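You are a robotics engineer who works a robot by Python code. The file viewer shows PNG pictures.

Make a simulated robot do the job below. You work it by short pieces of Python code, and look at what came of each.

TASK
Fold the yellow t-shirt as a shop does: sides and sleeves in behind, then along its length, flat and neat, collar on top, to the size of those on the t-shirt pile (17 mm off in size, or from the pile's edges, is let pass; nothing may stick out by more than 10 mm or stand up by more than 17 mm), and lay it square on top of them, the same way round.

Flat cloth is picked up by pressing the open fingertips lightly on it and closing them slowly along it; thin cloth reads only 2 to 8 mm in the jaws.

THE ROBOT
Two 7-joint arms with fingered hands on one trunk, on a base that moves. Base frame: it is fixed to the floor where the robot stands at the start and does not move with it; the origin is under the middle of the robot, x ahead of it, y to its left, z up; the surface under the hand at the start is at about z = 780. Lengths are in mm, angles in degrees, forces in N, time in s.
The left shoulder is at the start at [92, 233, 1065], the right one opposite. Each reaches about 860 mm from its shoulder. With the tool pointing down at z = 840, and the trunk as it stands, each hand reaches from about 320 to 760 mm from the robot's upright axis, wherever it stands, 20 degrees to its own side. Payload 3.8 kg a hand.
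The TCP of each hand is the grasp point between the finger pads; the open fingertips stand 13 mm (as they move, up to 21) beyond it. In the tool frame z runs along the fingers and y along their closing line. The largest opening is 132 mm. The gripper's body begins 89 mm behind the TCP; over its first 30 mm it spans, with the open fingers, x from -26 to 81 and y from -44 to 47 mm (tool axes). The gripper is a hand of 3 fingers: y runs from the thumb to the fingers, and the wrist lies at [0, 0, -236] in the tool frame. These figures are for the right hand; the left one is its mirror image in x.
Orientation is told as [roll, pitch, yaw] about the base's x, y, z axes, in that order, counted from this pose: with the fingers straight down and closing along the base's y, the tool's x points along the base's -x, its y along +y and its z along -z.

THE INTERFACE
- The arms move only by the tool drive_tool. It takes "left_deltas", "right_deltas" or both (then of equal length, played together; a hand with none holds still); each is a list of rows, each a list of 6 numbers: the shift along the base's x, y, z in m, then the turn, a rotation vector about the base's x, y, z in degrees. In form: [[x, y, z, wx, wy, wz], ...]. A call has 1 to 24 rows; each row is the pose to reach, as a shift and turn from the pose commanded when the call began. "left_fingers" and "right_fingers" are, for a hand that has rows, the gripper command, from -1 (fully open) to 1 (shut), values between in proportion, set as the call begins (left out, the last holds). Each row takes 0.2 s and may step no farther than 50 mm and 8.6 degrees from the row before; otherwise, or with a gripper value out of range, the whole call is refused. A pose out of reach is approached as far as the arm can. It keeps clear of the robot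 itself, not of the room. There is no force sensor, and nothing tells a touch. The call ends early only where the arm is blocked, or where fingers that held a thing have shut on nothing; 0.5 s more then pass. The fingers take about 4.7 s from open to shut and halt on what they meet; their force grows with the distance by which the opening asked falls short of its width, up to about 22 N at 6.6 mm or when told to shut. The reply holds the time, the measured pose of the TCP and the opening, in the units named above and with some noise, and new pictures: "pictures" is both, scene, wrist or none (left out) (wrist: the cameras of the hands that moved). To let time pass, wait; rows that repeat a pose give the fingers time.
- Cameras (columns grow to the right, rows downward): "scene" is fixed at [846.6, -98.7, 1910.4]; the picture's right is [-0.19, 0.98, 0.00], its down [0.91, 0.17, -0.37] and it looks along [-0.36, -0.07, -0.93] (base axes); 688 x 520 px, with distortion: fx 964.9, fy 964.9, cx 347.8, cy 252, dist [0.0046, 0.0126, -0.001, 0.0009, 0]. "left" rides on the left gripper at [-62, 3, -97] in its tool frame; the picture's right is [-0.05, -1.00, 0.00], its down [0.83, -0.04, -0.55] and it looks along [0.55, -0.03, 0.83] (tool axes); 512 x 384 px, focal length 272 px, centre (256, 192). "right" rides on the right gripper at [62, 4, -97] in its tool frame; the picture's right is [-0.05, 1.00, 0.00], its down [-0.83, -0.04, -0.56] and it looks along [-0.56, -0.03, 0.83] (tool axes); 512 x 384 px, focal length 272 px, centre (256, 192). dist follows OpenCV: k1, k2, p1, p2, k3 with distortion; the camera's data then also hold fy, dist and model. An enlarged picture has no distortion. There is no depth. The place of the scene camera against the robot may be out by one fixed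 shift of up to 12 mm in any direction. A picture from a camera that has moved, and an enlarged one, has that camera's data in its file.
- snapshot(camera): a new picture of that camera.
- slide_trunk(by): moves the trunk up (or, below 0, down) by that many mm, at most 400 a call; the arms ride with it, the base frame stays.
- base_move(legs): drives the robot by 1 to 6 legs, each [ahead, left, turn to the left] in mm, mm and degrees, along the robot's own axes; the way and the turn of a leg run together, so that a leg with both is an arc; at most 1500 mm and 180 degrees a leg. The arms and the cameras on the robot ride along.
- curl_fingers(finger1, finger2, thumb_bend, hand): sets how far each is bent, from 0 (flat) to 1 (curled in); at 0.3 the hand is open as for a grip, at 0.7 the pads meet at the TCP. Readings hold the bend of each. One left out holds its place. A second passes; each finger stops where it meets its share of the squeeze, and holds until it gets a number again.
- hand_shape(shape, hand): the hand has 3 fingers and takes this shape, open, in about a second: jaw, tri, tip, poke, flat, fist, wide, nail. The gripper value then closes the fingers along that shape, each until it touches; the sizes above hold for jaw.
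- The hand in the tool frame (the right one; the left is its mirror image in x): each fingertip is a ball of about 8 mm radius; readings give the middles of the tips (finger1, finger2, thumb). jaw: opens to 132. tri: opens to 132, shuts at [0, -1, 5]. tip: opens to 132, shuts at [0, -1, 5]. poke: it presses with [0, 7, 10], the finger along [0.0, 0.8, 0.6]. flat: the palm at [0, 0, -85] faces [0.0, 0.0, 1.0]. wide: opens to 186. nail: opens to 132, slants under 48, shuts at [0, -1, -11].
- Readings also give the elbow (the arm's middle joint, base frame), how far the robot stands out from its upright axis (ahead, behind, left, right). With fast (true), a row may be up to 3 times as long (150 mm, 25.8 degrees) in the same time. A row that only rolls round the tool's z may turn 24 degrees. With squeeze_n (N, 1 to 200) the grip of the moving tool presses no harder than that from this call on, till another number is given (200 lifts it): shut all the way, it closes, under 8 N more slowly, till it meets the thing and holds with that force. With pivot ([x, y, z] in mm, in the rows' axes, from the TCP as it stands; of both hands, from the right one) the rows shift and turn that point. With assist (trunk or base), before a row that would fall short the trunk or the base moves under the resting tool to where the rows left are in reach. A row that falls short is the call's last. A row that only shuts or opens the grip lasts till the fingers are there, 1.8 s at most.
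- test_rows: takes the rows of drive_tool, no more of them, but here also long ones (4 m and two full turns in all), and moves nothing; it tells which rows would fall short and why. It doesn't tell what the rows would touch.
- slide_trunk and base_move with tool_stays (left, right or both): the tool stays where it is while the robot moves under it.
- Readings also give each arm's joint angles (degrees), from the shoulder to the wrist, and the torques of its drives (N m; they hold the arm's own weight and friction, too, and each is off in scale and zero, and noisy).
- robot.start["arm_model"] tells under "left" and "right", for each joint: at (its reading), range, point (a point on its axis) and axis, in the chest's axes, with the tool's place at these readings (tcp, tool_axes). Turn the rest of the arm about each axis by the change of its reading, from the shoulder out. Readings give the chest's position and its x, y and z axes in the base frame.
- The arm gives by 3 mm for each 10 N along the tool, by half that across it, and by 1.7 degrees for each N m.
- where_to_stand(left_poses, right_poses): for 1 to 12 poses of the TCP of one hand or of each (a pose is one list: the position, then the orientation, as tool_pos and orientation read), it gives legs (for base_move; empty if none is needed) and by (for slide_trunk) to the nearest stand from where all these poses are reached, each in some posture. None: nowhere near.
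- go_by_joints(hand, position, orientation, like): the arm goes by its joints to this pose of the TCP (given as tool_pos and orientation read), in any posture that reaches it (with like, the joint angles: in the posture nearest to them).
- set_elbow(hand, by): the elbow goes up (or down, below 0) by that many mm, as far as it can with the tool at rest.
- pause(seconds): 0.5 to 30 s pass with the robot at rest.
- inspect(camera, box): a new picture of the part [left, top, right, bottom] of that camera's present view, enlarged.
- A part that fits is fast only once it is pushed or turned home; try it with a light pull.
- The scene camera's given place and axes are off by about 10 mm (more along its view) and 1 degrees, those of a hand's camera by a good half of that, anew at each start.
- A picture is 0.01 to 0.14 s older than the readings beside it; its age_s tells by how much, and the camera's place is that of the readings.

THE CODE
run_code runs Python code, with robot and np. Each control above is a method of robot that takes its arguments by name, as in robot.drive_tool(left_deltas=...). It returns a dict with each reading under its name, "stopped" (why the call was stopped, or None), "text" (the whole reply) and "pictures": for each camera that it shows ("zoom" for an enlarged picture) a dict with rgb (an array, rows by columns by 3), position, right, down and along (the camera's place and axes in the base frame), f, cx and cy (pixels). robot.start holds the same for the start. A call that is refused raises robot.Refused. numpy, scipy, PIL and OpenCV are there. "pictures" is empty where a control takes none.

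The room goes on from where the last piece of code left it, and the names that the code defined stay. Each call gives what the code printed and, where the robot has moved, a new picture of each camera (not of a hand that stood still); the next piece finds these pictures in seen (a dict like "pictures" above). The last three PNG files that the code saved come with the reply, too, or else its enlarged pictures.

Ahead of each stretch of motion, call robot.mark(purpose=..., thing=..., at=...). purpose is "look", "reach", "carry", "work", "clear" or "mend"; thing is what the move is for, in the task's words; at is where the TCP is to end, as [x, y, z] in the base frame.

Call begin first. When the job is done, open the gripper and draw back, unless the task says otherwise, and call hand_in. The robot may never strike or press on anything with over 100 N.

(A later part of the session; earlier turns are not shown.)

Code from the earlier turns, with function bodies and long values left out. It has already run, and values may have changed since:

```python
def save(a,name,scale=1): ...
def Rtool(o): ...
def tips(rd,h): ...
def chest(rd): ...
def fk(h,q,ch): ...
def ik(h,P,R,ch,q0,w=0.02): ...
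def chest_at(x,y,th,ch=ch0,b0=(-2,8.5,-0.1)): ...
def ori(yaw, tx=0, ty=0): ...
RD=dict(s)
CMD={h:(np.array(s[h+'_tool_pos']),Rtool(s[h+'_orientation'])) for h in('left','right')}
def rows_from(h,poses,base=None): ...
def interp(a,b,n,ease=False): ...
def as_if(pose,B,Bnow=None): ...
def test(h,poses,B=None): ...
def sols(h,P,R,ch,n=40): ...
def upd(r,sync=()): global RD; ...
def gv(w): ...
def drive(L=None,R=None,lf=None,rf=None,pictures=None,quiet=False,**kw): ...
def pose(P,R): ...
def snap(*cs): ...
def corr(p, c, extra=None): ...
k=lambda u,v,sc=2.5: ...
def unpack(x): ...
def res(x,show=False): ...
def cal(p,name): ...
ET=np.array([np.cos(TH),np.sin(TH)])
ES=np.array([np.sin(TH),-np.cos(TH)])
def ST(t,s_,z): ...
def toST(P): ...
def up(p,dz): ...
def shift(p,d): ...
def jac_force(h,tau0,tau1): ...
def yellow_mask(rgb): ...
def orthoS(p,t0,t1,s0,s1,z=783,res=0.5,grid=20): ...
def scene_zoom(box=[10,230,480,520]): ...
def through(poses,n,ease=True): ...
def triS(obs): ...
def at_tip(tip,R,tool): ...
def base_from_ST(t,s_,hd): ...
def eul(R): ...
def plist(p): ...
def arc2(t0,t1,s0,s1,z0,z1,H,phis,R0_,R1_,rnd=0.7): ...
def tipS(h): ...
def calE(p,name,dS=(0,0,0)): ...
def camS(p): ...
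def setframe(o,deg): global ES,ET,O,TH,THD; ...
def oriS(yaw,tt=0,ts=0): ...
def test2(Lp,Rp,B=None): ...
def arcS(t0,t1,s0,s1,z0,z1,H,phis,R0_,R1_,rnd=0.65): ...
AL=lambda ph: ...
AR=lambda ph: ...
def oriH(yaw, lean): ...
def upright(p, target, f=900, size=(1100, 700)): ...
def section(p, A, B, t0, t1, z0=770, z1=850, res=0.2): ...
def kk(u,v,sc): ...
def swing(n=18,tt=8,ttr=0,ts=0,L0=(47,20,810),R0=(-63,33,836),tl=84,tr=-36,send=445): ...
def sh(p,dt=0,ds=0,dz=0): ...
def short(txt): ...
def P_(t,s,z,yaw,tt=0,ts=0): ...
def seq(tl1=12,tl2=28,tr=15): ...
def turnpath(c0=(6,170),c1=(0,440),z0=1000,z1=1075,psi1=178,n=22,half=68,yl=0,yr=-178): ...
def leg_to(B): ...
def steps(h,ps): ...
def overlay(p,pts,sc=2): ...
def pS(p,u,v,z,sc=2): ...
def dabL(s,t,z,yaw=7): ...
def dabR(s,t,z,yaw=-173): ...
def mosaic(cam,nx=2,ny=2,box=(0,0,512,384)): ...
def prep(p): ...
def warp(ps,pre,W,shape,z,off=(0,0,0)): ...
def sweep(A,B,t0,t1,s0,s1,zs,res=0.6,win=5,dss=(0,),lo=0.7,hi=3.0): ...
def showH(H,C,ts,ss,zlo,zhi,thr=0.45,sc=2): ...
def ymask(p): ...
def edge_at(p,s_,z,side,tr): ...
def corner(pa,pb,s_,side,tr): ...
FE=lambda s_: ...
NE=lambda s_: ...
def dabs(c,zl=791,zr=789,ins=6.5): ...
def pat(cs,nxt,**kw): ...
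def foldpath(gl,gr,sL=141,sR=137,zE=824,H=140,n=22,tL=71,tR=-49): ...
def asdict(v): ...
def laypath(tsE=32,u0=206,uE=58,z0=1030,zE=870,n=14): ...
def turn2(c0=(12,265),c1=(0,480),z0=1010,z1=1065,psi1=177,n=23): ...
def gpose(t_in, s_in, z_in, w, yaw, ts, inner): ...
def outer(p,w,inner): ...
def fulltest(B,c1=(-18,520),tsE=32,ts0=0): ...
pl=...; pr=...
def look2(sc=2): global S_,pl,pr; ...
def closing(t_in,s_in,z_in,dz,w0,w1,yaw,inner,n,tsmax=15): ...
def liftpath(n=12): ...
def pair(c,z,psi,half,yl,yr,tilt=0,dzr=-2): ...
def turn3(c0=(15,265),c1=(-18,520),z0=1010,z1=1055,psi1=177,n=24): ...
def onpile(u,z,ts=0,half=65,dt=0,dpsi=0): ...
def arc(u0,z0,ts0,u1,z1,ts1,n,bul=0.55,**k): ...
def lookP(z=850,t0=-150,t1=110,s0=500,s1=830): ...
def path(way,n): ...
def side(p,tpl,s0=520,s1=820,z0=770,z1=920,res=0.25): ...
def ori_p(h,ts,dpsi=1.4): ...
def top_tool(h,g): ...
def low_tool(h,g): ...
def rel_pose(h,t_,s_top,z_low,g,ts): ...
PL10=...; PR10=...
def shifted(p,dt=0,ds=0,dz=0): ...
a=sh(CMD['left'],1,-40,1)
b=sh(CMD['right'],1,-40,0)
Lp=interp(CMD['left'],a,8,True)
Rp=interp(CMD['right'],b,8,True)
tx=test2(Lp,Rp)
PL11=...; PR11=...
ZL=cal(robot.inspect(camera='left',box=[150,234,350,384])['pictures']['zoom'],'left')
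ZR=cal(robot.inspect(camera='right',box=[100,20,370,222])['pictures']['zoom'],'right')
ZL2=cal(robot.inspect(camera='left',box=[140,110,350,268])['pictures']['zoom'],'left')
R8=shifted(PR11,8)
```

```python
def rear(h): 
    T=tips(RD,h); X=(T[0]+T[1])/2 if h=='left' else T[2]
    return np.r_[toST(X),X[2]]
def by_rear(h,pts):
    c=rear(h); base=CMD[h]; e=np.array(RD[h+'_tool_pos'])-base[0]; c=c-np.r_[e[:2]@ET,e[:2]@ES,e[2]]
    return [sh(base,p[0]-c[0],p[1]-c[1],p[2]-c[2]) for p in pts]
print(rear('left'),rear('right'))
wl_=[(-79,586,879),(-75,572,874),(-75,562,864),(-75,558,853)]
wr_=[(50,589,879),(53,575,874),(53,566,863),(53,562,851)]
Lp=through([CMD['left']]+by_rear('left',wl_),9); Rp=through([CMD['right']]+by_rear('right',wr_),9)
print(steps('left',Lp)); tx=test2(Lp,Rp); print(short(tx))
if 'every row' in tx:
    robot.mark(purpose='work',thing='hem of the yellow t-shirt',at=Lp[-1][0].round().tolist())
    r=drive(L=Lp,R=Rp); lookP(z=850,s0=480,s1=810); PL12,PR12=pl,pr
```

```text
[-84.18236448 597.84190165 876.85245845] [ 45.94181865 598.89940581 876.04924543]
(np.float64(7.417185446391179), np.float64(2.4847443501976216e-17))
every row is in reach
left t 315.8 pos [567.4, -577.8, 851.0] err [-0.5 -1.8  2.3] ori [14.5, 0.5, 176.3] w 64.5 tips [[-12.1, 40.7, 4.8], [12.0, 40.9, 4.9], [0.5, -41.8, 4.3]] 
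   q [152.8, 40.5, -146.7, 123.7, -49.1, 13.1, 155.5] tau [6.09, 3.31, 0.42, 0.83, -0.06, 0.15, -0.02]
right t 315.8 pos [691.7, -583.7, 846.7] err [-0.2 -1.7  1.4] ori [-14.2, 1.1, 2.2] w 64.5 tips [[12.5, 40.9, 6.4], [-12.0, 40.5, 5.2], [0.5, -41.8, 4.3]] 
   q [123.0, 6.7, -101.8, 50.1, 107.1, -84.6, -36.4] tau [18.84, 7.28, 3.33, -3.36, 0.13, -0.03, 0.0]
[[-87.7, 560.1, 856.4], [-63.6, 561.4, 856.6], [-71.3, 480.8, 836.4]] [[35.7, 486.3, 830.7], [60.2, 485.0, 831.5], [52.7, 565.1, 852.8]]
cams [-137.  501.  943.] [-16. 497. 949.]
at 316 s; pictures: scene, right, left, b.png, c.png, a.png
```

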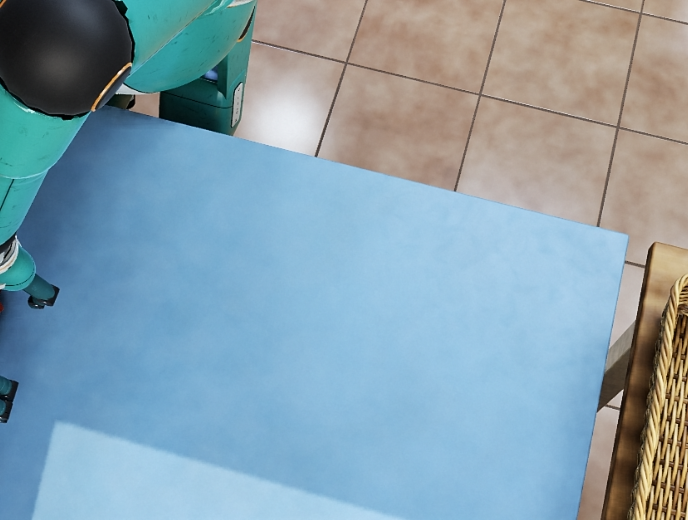

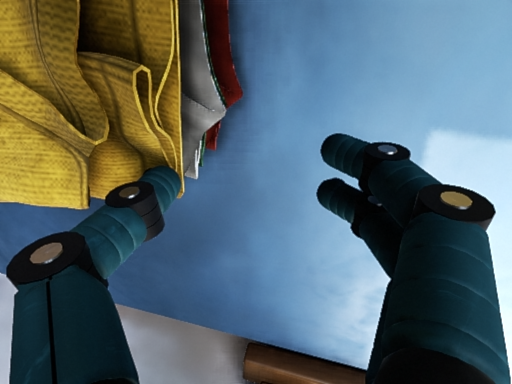

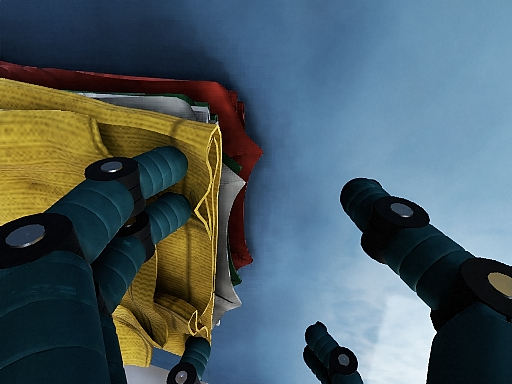

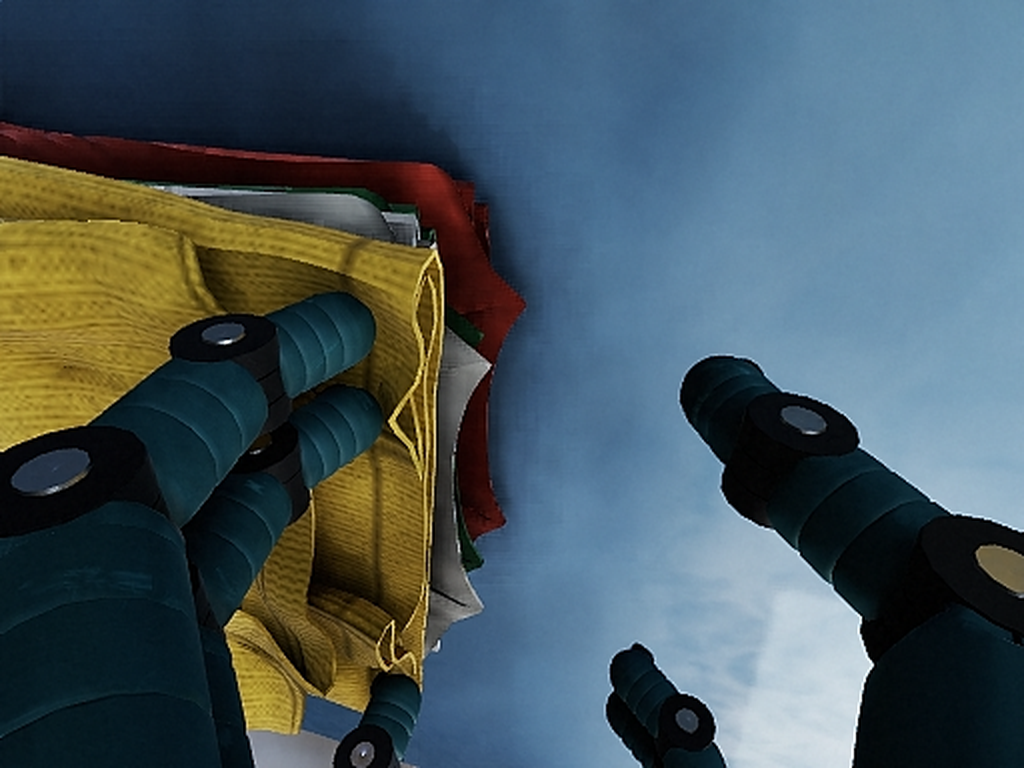

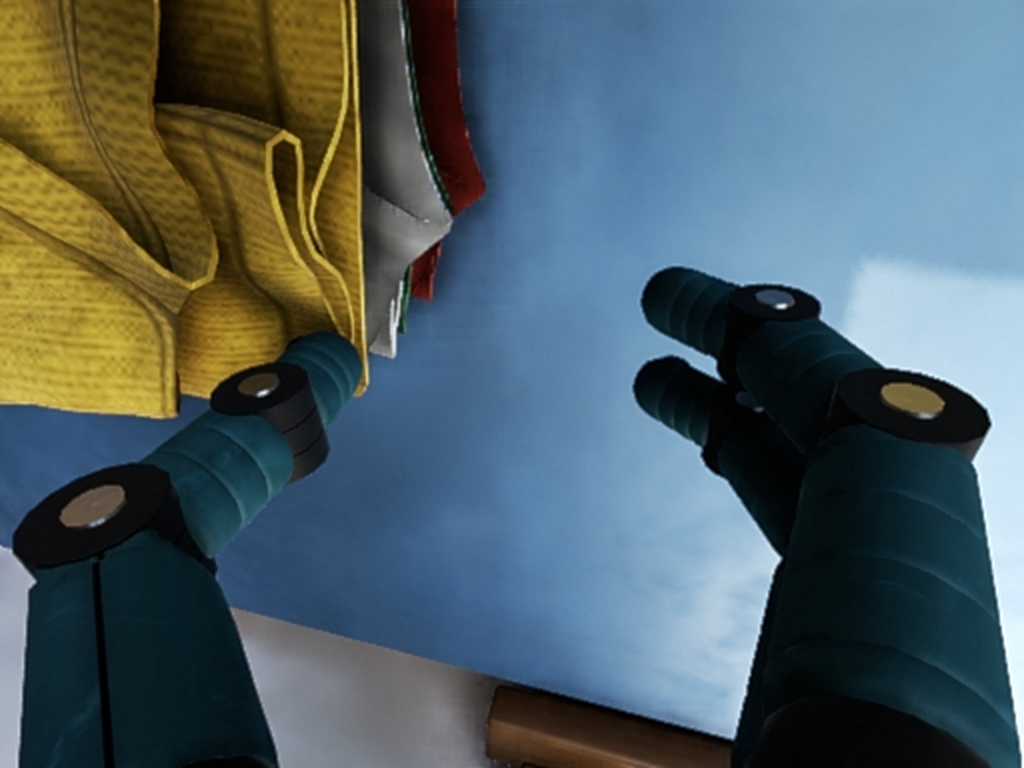

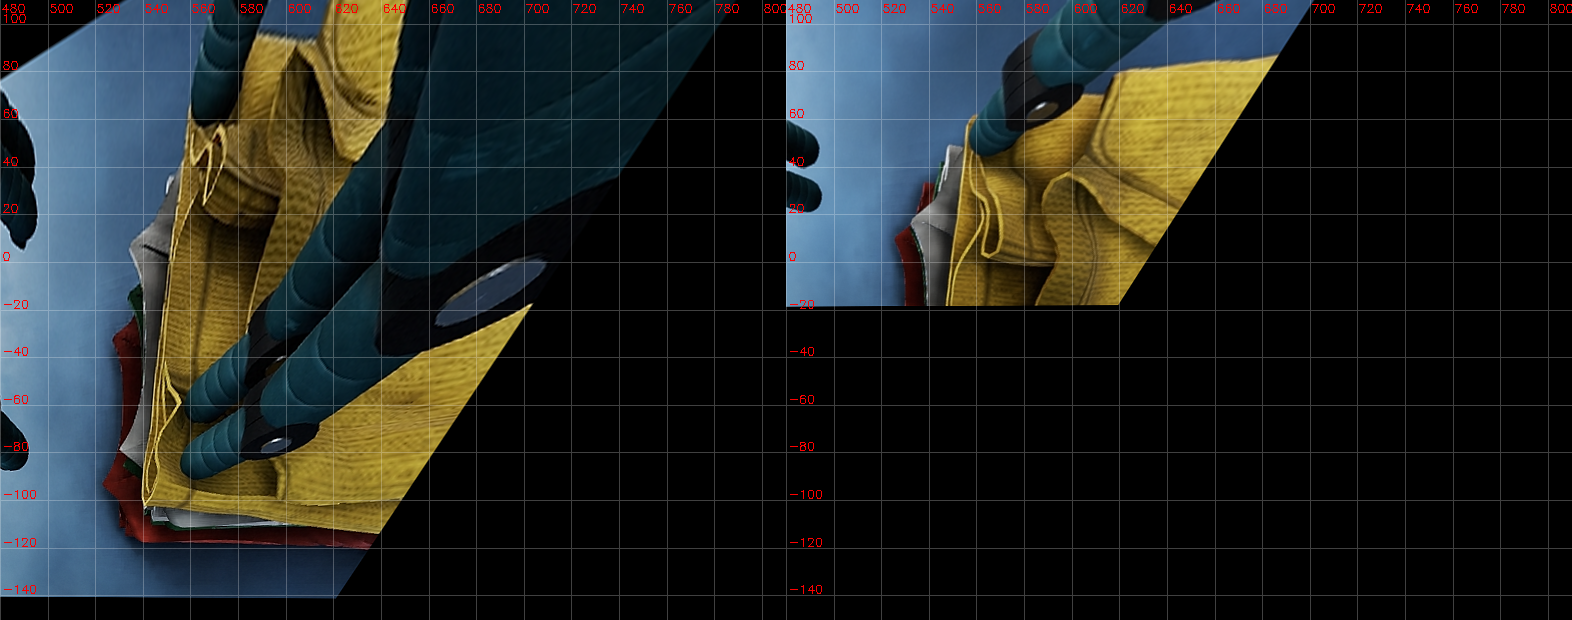

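```python
c=rear('left'); d=rear('right')
wl_=[(-75,559,868),(-76,566,884),(-80,590,890),(-82,603,888)]
wr_=[(53,563,866),(53,570,884),(49,594,890),(47,608,888)]
Lp=through([CMD['left']]+by_rear('left',wl_),8); Rp=through([CMD['right']]+by_rear('right',wr_),8)
print(steps('left',Lp)); tx=test2(Lp,Rp); print(short(tx))
if 'every row' in tx:
    robot.mark(purpose='reach',thing='shoulders of the yellow t-shirt',at=Lp[-1][0].round().tolist())
    r=drive(L=Lp,R=Rp); lookP(z=858,s0=480,s1=810); PL13,PR13=pl,pr
```

```text
(np.float64(10.784799409735896), np.float64(0.0))
every row is in reach
left t 318.4 pos [560.4, -620.9, 882.9] err [ 0.1 -1.   0.4] ori [14.1, 0.5, 176.3] w 63.4 tips [[-11.5, 39.8, 5.0], [11.5, 38.6, 4.7], [0.5, -41.8, 4.3]] 
   q [155.4, 38.2, -139.7, 120.7, -45.1, 19.6, 158.8] tau [7.59, 5.38, 2.42, 0.1, -0.02, -0.15, -0.06]
right t 318.4 pos [684.8, -627.7, 882.0] err [-0.4 -1.3  0.1] ori [-14.1, 1.1, 2.3] w 63.7 tips [[12.5, 40.9, 6.4], [-12.0, 40.5, 5.2], [-0.1, -41.3, 4.4]] 
   q [126.3, 17.7, -101.5, 64.2, 107.9, -84.2, -33.7] tau [21.11, 7.44, 4.72, -3.8, 0.04, -0.48, -0.04]
[[-93.2, 602.6, 887.6], [-70.2, 602.4, 887.8], [-77.5, 523.9, 868.6]] [[29.6, 530.5, 866.1], [54.0, 529.1, 866.9], [47.3, 608.8, 887.8]]
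cams [-144.  546.  975.] [-21. 542. 984.]
at 318 s; pictures: scene, right, left, b.png, c.png, a.png
```

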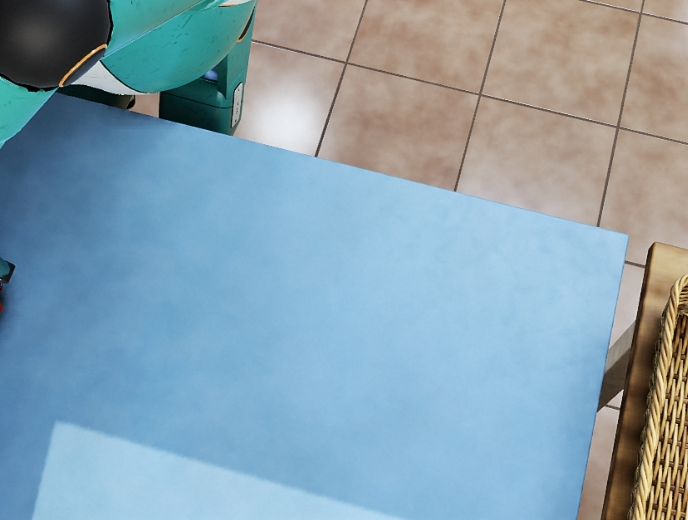

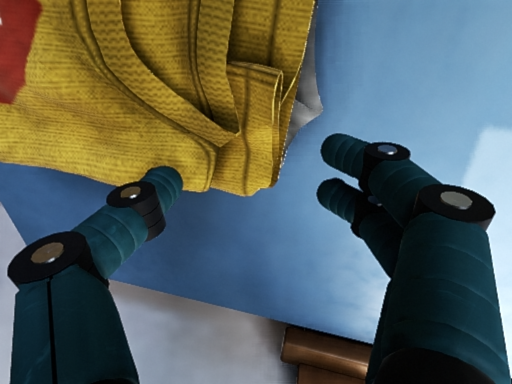

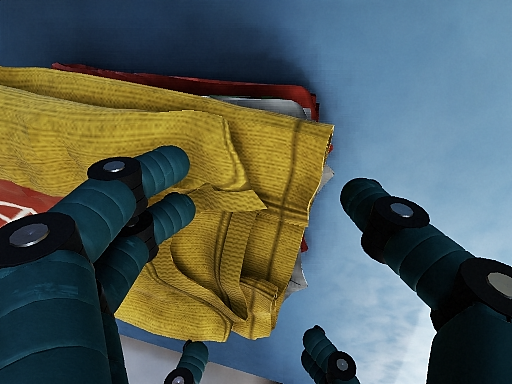

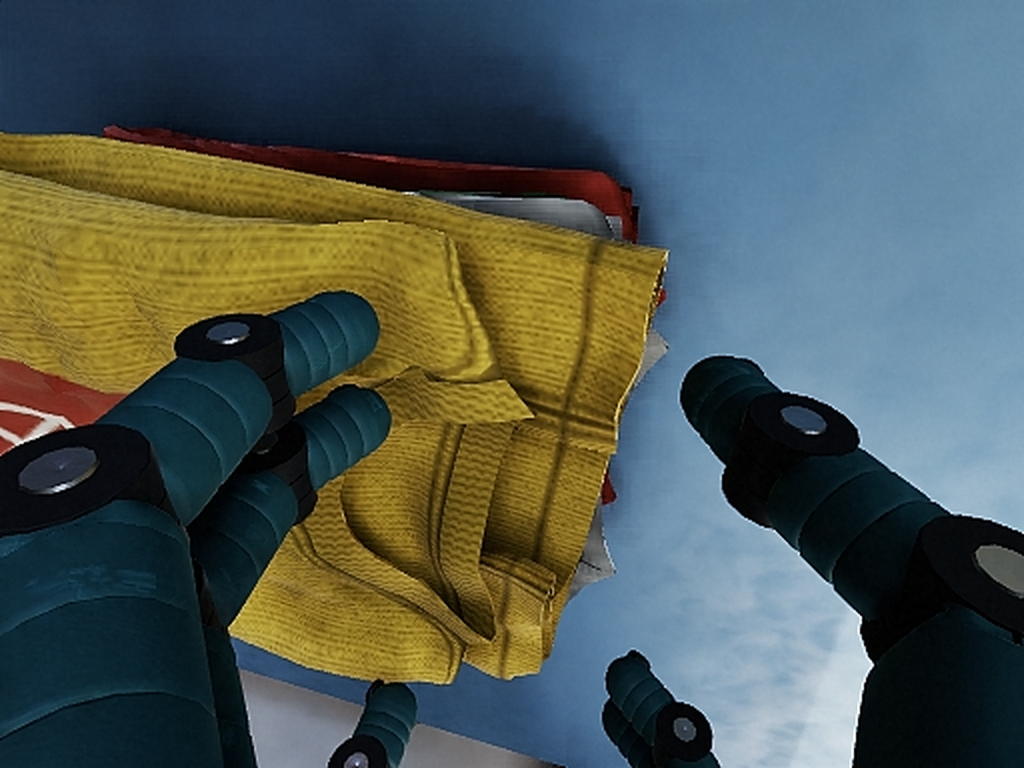

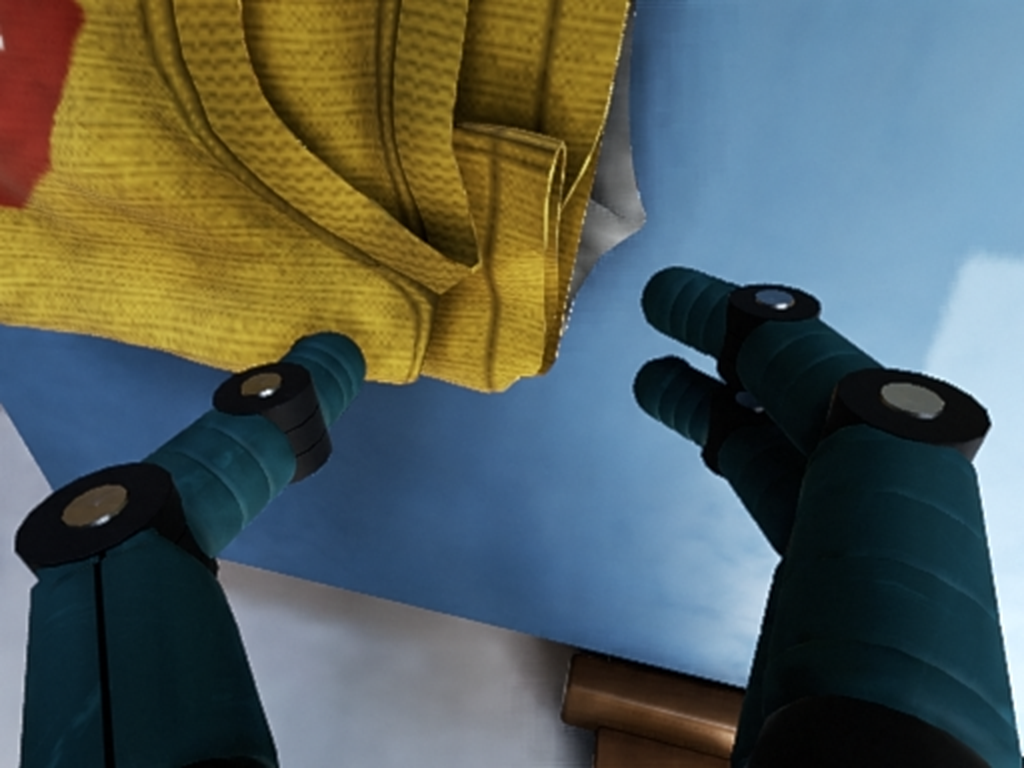

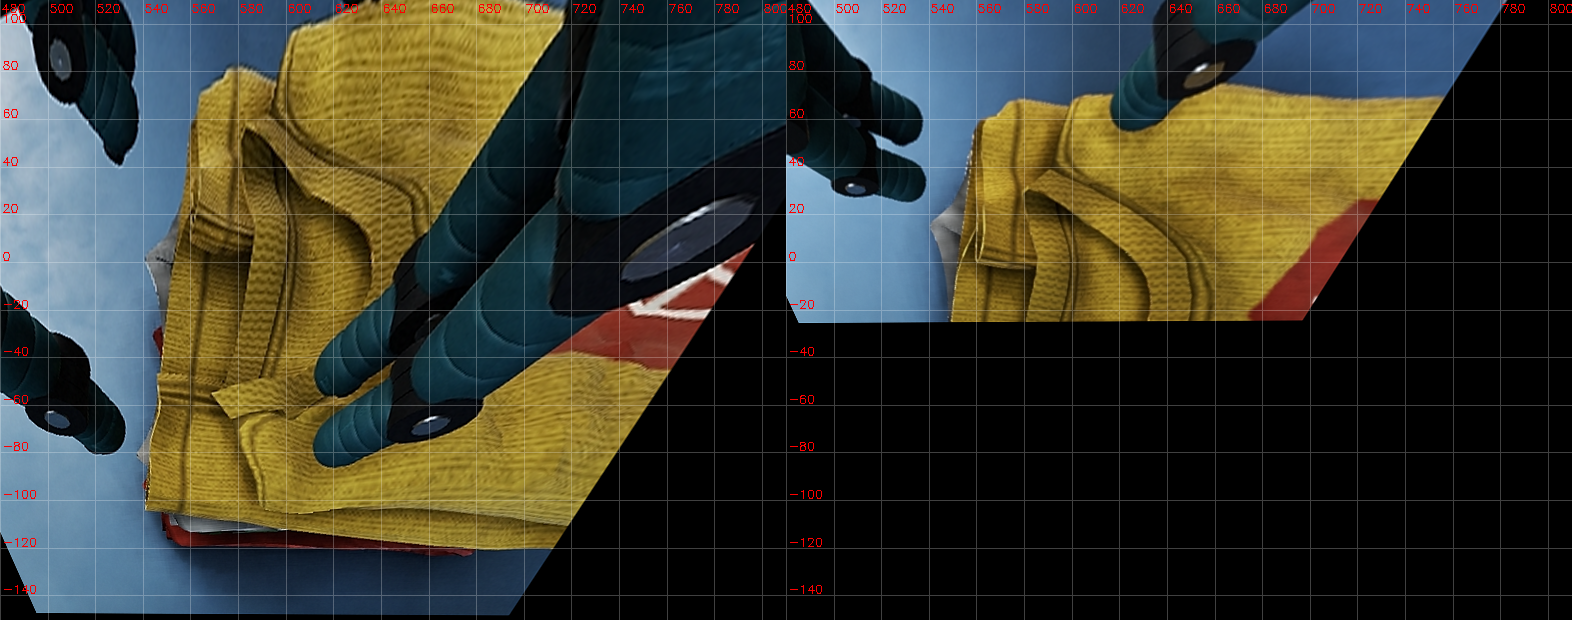

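```python
R8=shifted(PR13,8)
print('white tip',triS([(PL13,*kk(614,575,2)),(R8,*kk(646,220,2))]))
print('collar tip far',triS([(PL13,*kk(492,640,2)),(R8,*kk(476,266,2))]))
print('neck/shoulder far',triS([(PL13,*kk(467,645,2)),(R8,*kk(437,294,2))]))
print('shoulder corner far',triS([(PL13,*kk(450,682,2)),(R8,*kk(415,382,2))]))
print('hem far corner',triS([(PL13,*kk(541,672,2)),(R8,*kk(548,372,2))]))
print('flap seam',triS([(PL13,*kk(555,575,2)),(R8,*kk(563,145,2))]))
print('near shoulder corner',triS([(PL13,*kk(447,234,2)),(PL12,*kk(185,232,2))]))
print('near hem corner',triS([(PL13,*kk(668,251,2)),(PL12,*kk(436,250,2))]))
A_=mosaic('left',3,3,(0,60,400,384)); B_=[shifted(p,8) for p in mosaic('right',2,2,(0,0,340,230))]
zs=np.arange(835,895,1.0); vol,ts_,ss_=sweep(A_,B_,-20,90,540,720,zs,dss=(-3,-2,-1,0,1,2,3))
best=vol.max(1).reshape(7,-1); print([(float((b>0.6).sum())) for b in best]); k=int(np.argmax([(b>0.6).sum() for b in best]))
H=zs[vol[k].argmax(0)]; C=vol[k].max(0); save(showH(H,C,ts_,ss_,840,890,sc=3),'a.png')
```

```text
white tip (array([ 29.4, 540. , 837.1]), [[0.1, 0.0], [-0.1, -0.0]])
collar tip far (array([ 32.9, 577.4, 871.1]), [[1.4, -0.1], [-2.1, 0.0]])
neck/shoulder far (array([ 41.4, 587.3, 870.2]), [[1.0, -0.1], [-1.4, 0.1]])
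shoulder corner far (array([ 67.2, 594.9, 871.5]), [[0.9, -0.2], [-1.4, 0.1]])
hem far corner (array([ 65.6, 561.2, 860.1]), [[1.4, 0.1], [-2.0, -0.1]])
flap seam (array([  8.6, 559.8, 858.5]), [[-0.1, -0.0], [0.2, 0.0]])
near shoulder corner (array([-102.9,  591.4,  855.4]), [[-0.0, -0.4], [0.1, 0.5]])
near hem corner (array([-101.5,  540.4,  849.7]), [[0.1, -1.1], [0.0, 1.3]])
[3593.0, 4510.0, 6321.0, 8290.0, 10846.0, 10625.0, 6968.0]
at 318 s; pictures: a.png
```

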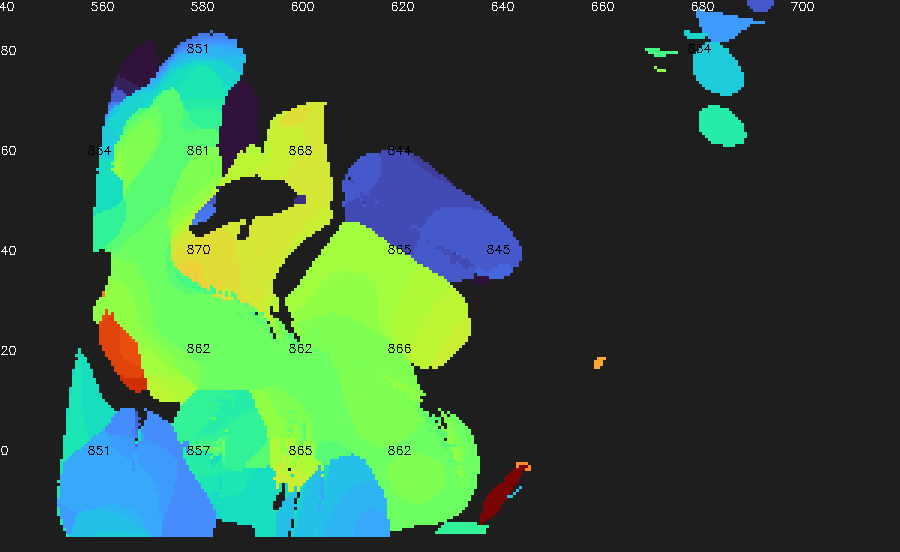

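```python
wl_=[(-84,600,878),(-85,599,869),(-85.5,595,868),(-87.5,579,867.5)]
wr_=[(47,606,878),(47,605,867),(46.5,601,865.5),(44.5,587,865)]
Lp=through([CMD['left']]+by_rear('left',wl_),10); Rp=through([CMD['right']]+by_rear('right',wr_),10)
print(steps('left',Lp)); tx=test2(Lp,Rp); print(short(tx))
if 'every row' in tx:
    robot.mark(purpose='work',thing='shoulders of the yellow t-shirt',at=sh(Lp[-1],-2,-22,0)[0].round().tolist())
    r=drive(L=Lp,R=Rp); lookP(z=858,s0=480,s1=810); PL14,PR14=pl,pr
```

```text
(np.float64(5.287421147620252), np.float64(0.0))
every row is in reach
left t 320.9 pos [554.9, -598.7, 862.9] err [-0.2 -1.4  0.2] ori [14.1, 0.5, 176.3] w 63.4 tips [[-11.5, 39.8, 5.0], [11.5, 38.6, 4.7], [0.5, -41.8, 4.3]] 
   q [155.1, 37.5, -144.4, 124.0, -47.0, 13.8, 158.4] tau [7.82, 5.07, 2.2, 0.1, -0.01, -0.11, -0.02]
right t 320.9 pos [681.9, -606.8, 859.4] err [-0.6 -0.9  0.2] ori [-14.0, 1.2, 2.3] w 63.7 tips [[12.5, 40.9, 6.4], [-12.0, 40.5, 5.2], [-0.1, -41.3, 4.4]] 
   q [124.2, 13.4, -101.2, 60.5, 106.6, -83.7, -33.0] tau [21.52, 8.73, 4.09, -3.39, -0.02, -0.26, -0.01]
[[-99.2, 580.5, 867.6], [-76.1, 580.3, 867.8], [-83.4, 501.8, 848.6]] [[26.2, 509.6, 843.6], [50.7, 508.2, 844.3], [44.0, 587.9, 865.1]]
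cams [-150.  523.  955.] [-24. 521. 962.]
at 321 s; pictures: scene, right, left, b.png, c.png, a.png
```

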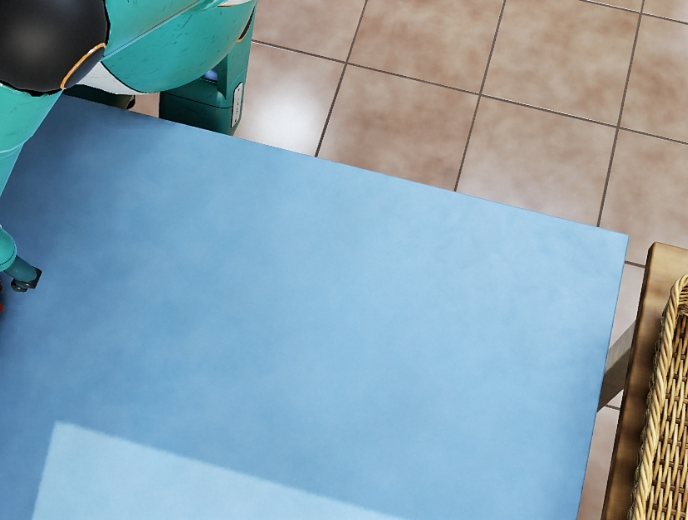

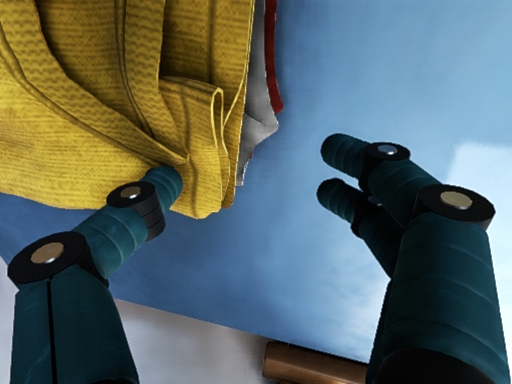

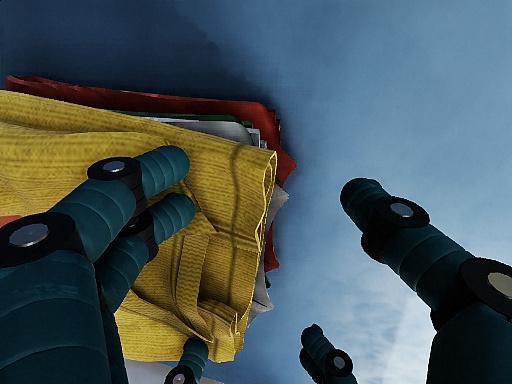

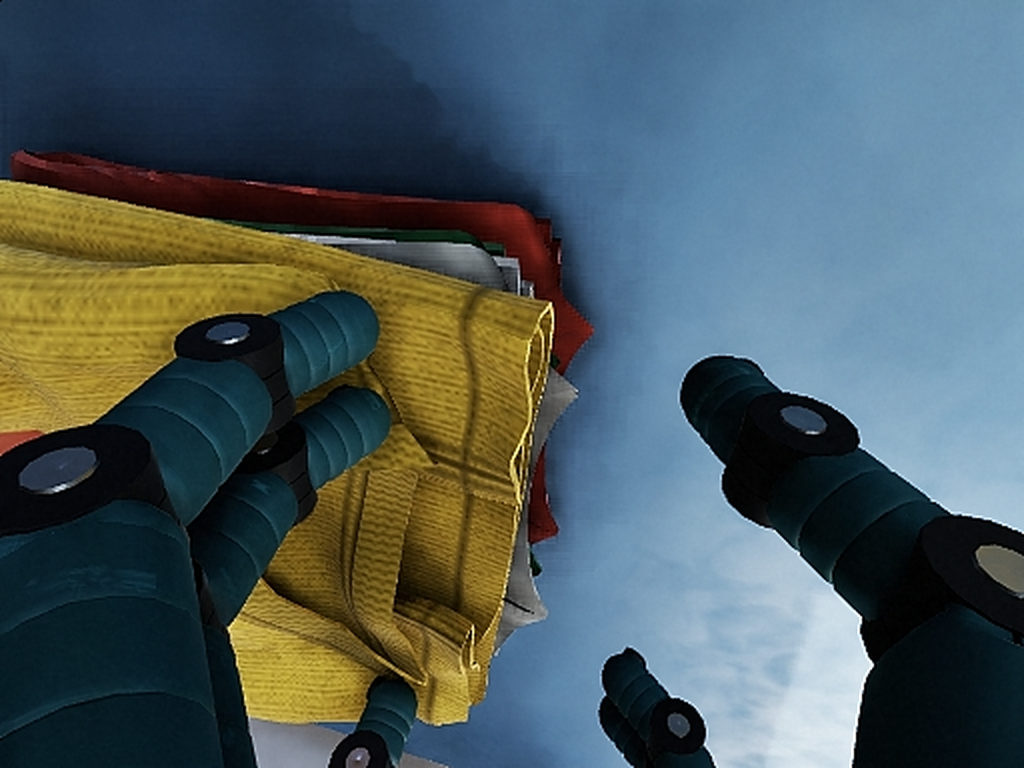

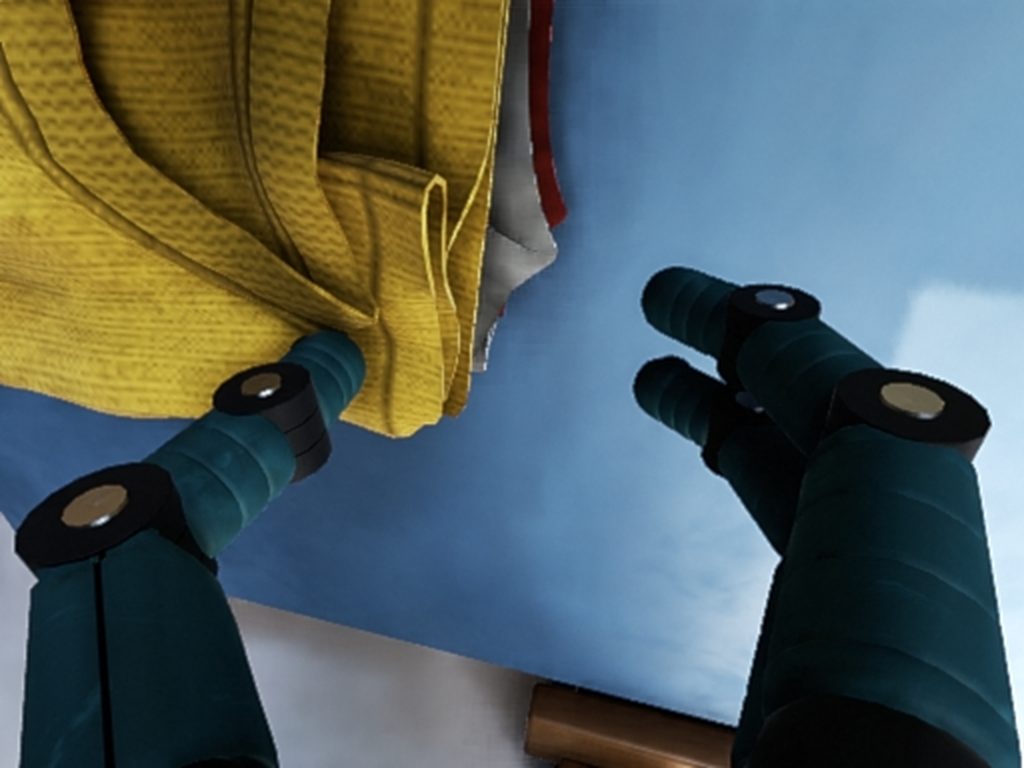

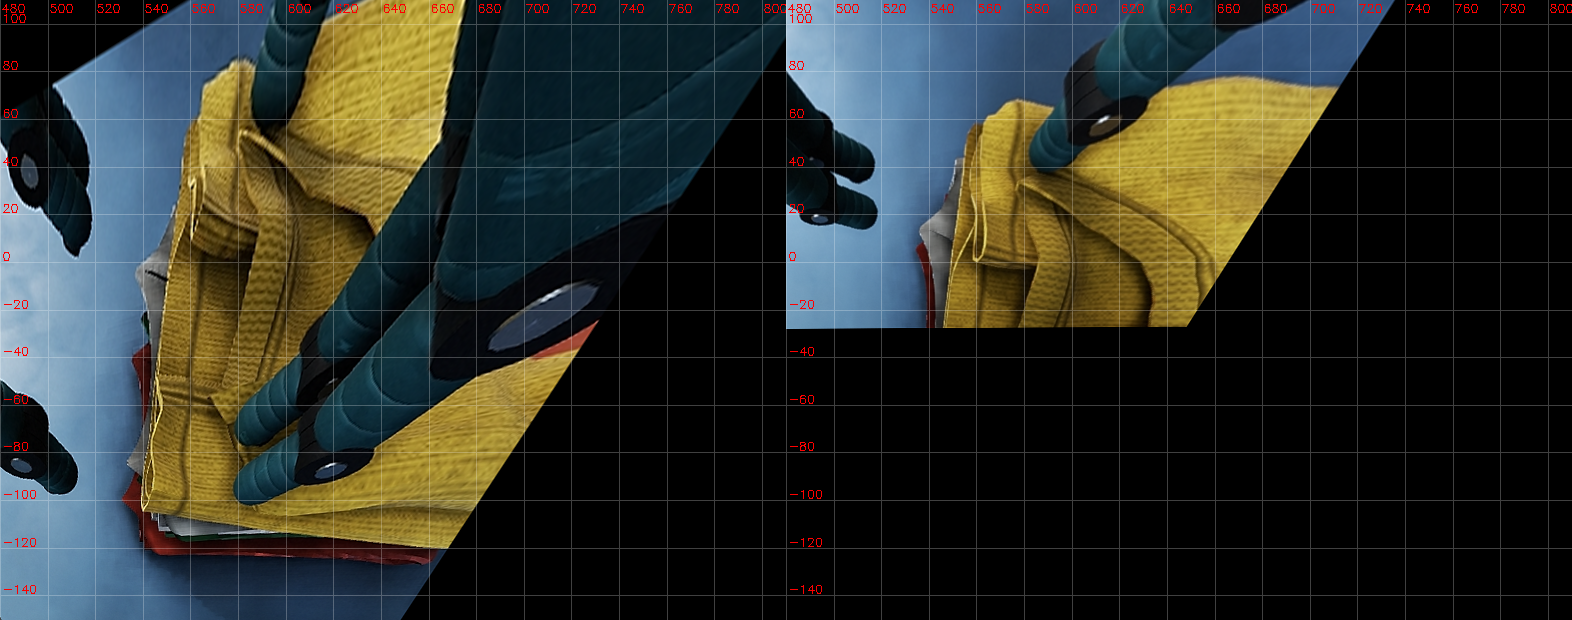

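```python
wl_=[(-87,583,877),(-85,594,880),(-84,601,874),(-84,601,864)]
wr_=[(45,590,876),(46,601,880),(47,608,874),(47,608,862)]
Lp=through([CMD['left']]+by_rear('left',wl_),8); Rp=through([CMD['right']]+by_rear('right',wr_),8)
print(steps('left',Lp)); tx=test2(Lp,Rp); print(short(tx))
if 'every row' in tx:
    robot.mark(purpose='mend',thing='shoulders of the yellow t-shirt',at=Lp[-1][0].round().tolist())
    r=drive(L=Lp,R=Rp); lookP(z=858,s0=480,s1=810); PL15,PR15=pl,pr
```

```text
(np.float64(6.835265354351186), np.float64(0.0))
every row is in reach
left t 322.9 pos [558.2, -620.8, 859.6] err [ 0.1 -1.4  0.4] ori [14.1, 0.5, 176.3] w 63.4 tips [[-11.5, 39.8, 5.0], [11.5, 38.6, 4.7], [0.5, -41.8, 4.3]] 
   q [154.0, 34.7, -142.0, 120.8, -45.1, 14.8, 158.9] tau [8.18, 6.03, 1.6, -0.09, 0.02, -0.16, -0.07]
right t 322.9 pos [684.1, -628.1, 856.7] err [-0.4 -1.2  0.4] ori [-14.1, 1.1, 2.3] w 63.7 tips [[12.5, 40.9, 6.4], [-12.0, 40.5, 5.2], [-0.1, -41.3, 4.4]] 
   q [124.5, 16.7, -102.8, 64.0, 106.8, -82.1, -33.1] tau [20.37, 7.84, 4.38, -2.95, -0.08, -0.21, 0.03]
[[-95.4, 602.5, 864.3], [-72.4, 602.3, 864.5], [-79.7, 523.8, 845.3]] [[28.9, 530.9, 840.8], [53.4, 529.5, 841.6], [46.6, 609.2, 862.5]]
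cams [-146.  545.  952.] [-22. 542. 959.]
at 323 s; pictures: scene, right, left, b.png, c.png, a.png
```

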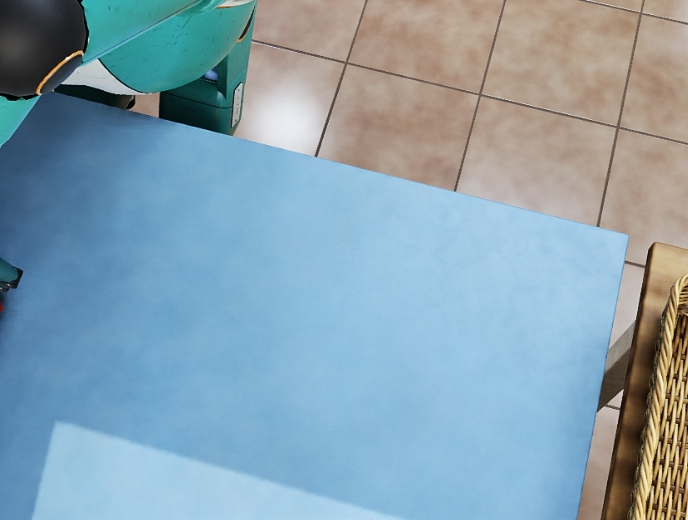

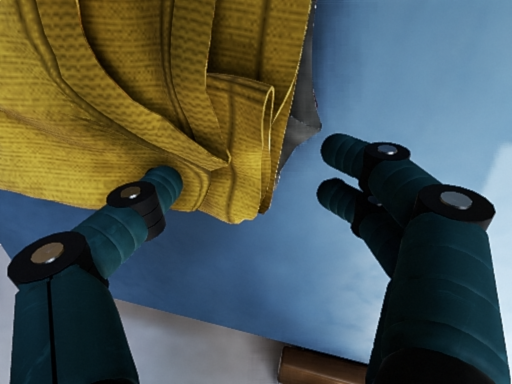

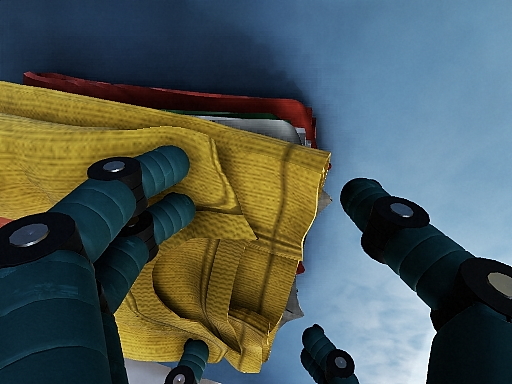

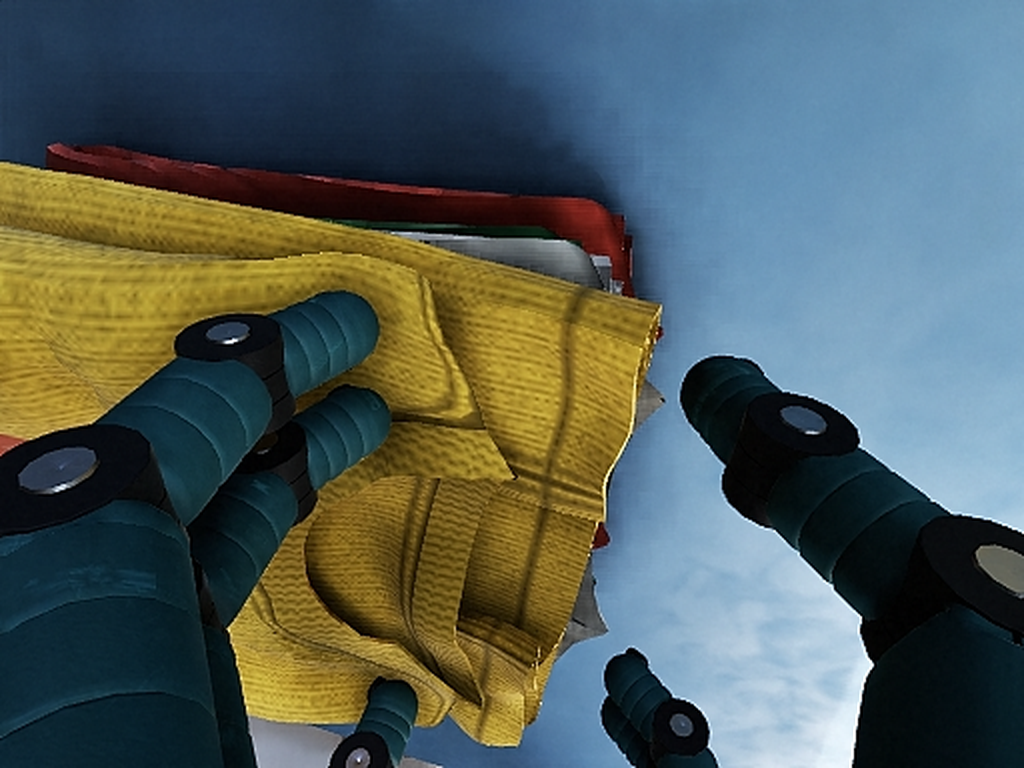

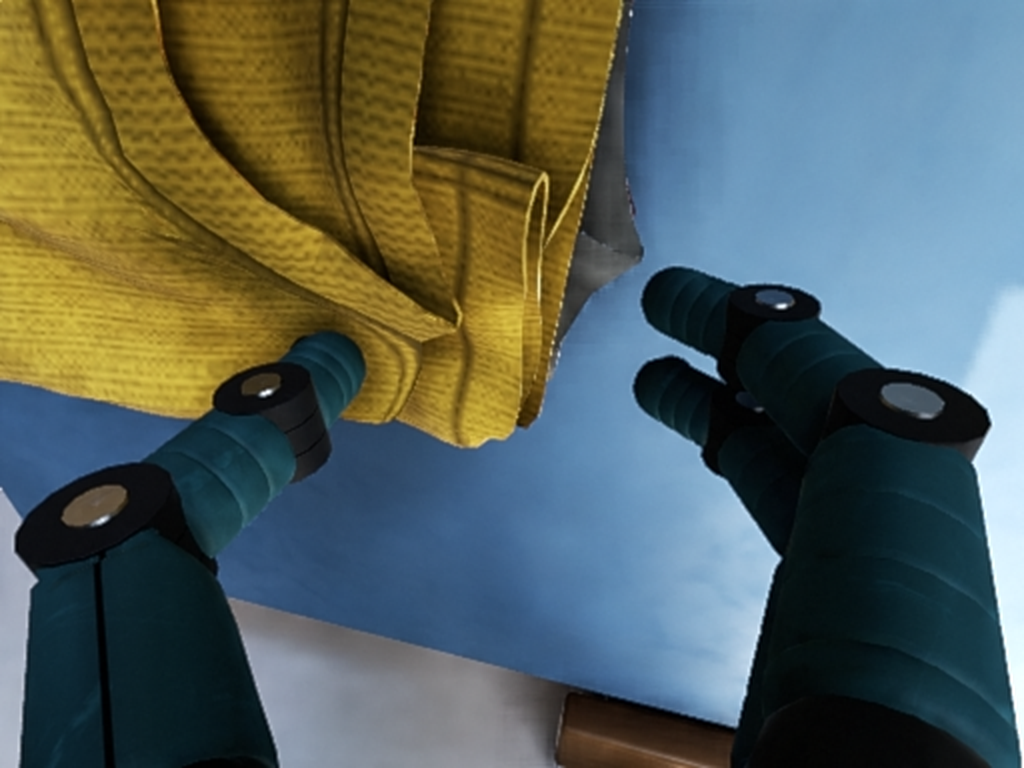

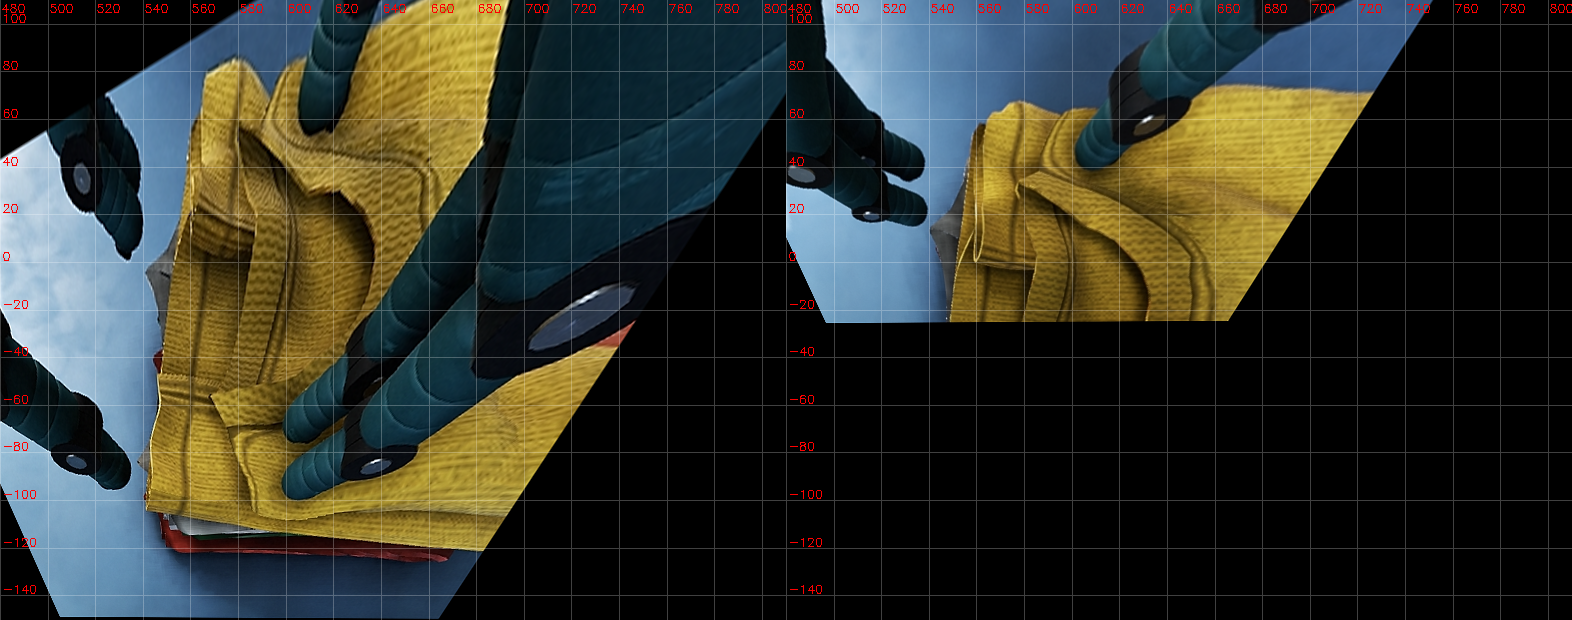

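```python
r=drive(L=[up(CMD['left'],-3)],R=[up(CMD['right'],-3.5)]); print(rear('left'),rear('right'))
```

```text
left t 324.7 pos [557.8, -620.7, 857.0] err [-0.3 -1.3  0.8] ori [14.2, 0.5, 176.3] w 63.7 tips [[-11.5, 39.8, 5.0], [12.6, 40.3, 5.1], [0.5, -41.8, 4.3]] 
   q [153.8, 34.4, -142.3, 120.8, -45.1, 14.2, 158.9] tau [7.5, 4.54, 1.19, 0.2, -0.12, -0.11, -0.08]
right t 324.7 pos [683.8, -627.5, 853.3] err [-0.7 -0.6  0.5] ori [-14.0, 1.1, 2.3] w 64.0 tips [[12.5, 40.9, 6.4], [-12.0, 40.5, 5.2], [-0.1, -41.3, 4.4]] 
   q [124.1, 16.5, -102.8, 63.9, 106.6, -81.9, -33.1] tau [19.52, 7.4, 4.28, -3.17, -0.01, -0.36, 0.01]
[-83.80885825 603.22145447 861.93347371] [ 46.25867836 608.60729784 859.01909884]
at 325 s; pictures: scene, right
```

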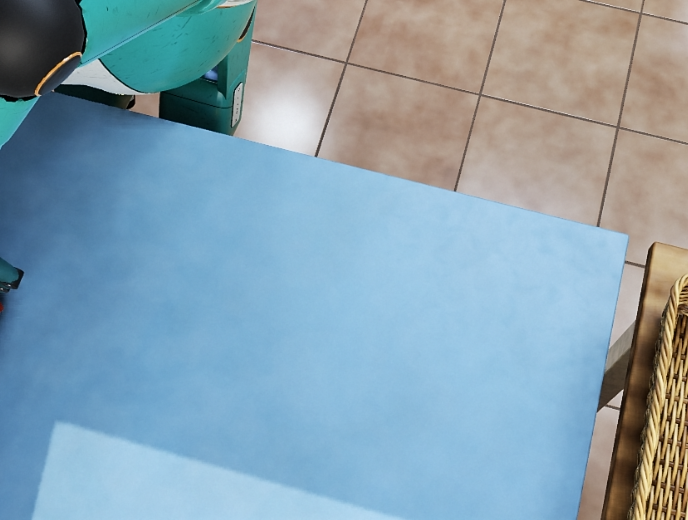

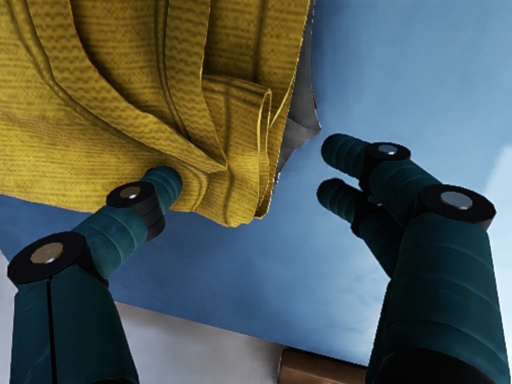

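```python
a=sh(CMD['left'],-1.5,-14,0); b=sh(CMD['right'],-1.5,-13,-0.5)
Lp=interp(CMD['left'],a,5); Rp=interp(CMD['right'],b,5); tx=test2(Lp,Rp); print(short(tx))
if 'every row' in tx:
    robot.mark(purpose='work',thing='shoulders of the yellow t-shirt',at=sh(a,-2,-26,0)[0].round().tolist())
    r=drive(L=Lp,R=Rp); lookP(z=858,s0=480,s1=810); PL16,PR16=pl,pr
```

```text
every row is in reach
left t 326.2 pos [556.6, -606.6, 856.8] err [-0.3 -1.3  0.6] ori [14.1, 0.5, 176.3] w 63.7 tips [[-11.5, 39.8, 5.0], [12.6, 40.3, 5.1], [0.5, -41.8, 4.3]] 
   q [154.4, 35.8, -144.0, 122.6, -45.8, 13.2, 158.0] tau [8.18, 5.4, 1.75, -0.12, 0.01, 0.2, 0.0]
right t 326.2 pos [682.6, -615.5, 852.7] err [-0.7 -1.6  0.4] ori [-14.1, 1.1, 2.3] w 64.5 tips [[11.7, 39.6, 4.6], [-12.0, 40.5, 5.2], [-0.4, -41.9, 5.4]] 
   q [124.0, 14.4, -102.3, 61.9, 106.6, -82.6, -32.9] tau [21.21, 7.3, 4.93, -3.76, 0.07, -0.21, 0.04]
[[-97.3, 588.4, 861.5], [-73.3, 590.0, 861.8], [-81.6, 509.7, 842.5]] [[28.0, 519.1, 838.8], [51.6, 516.9, 837.6], [45.2, 597.4, 857.7]]
cams [-147.  531.  949.] [-24. 529. 955.]
at 326 s; pictures: scene, right, left, b.png, c.png, a.png
```

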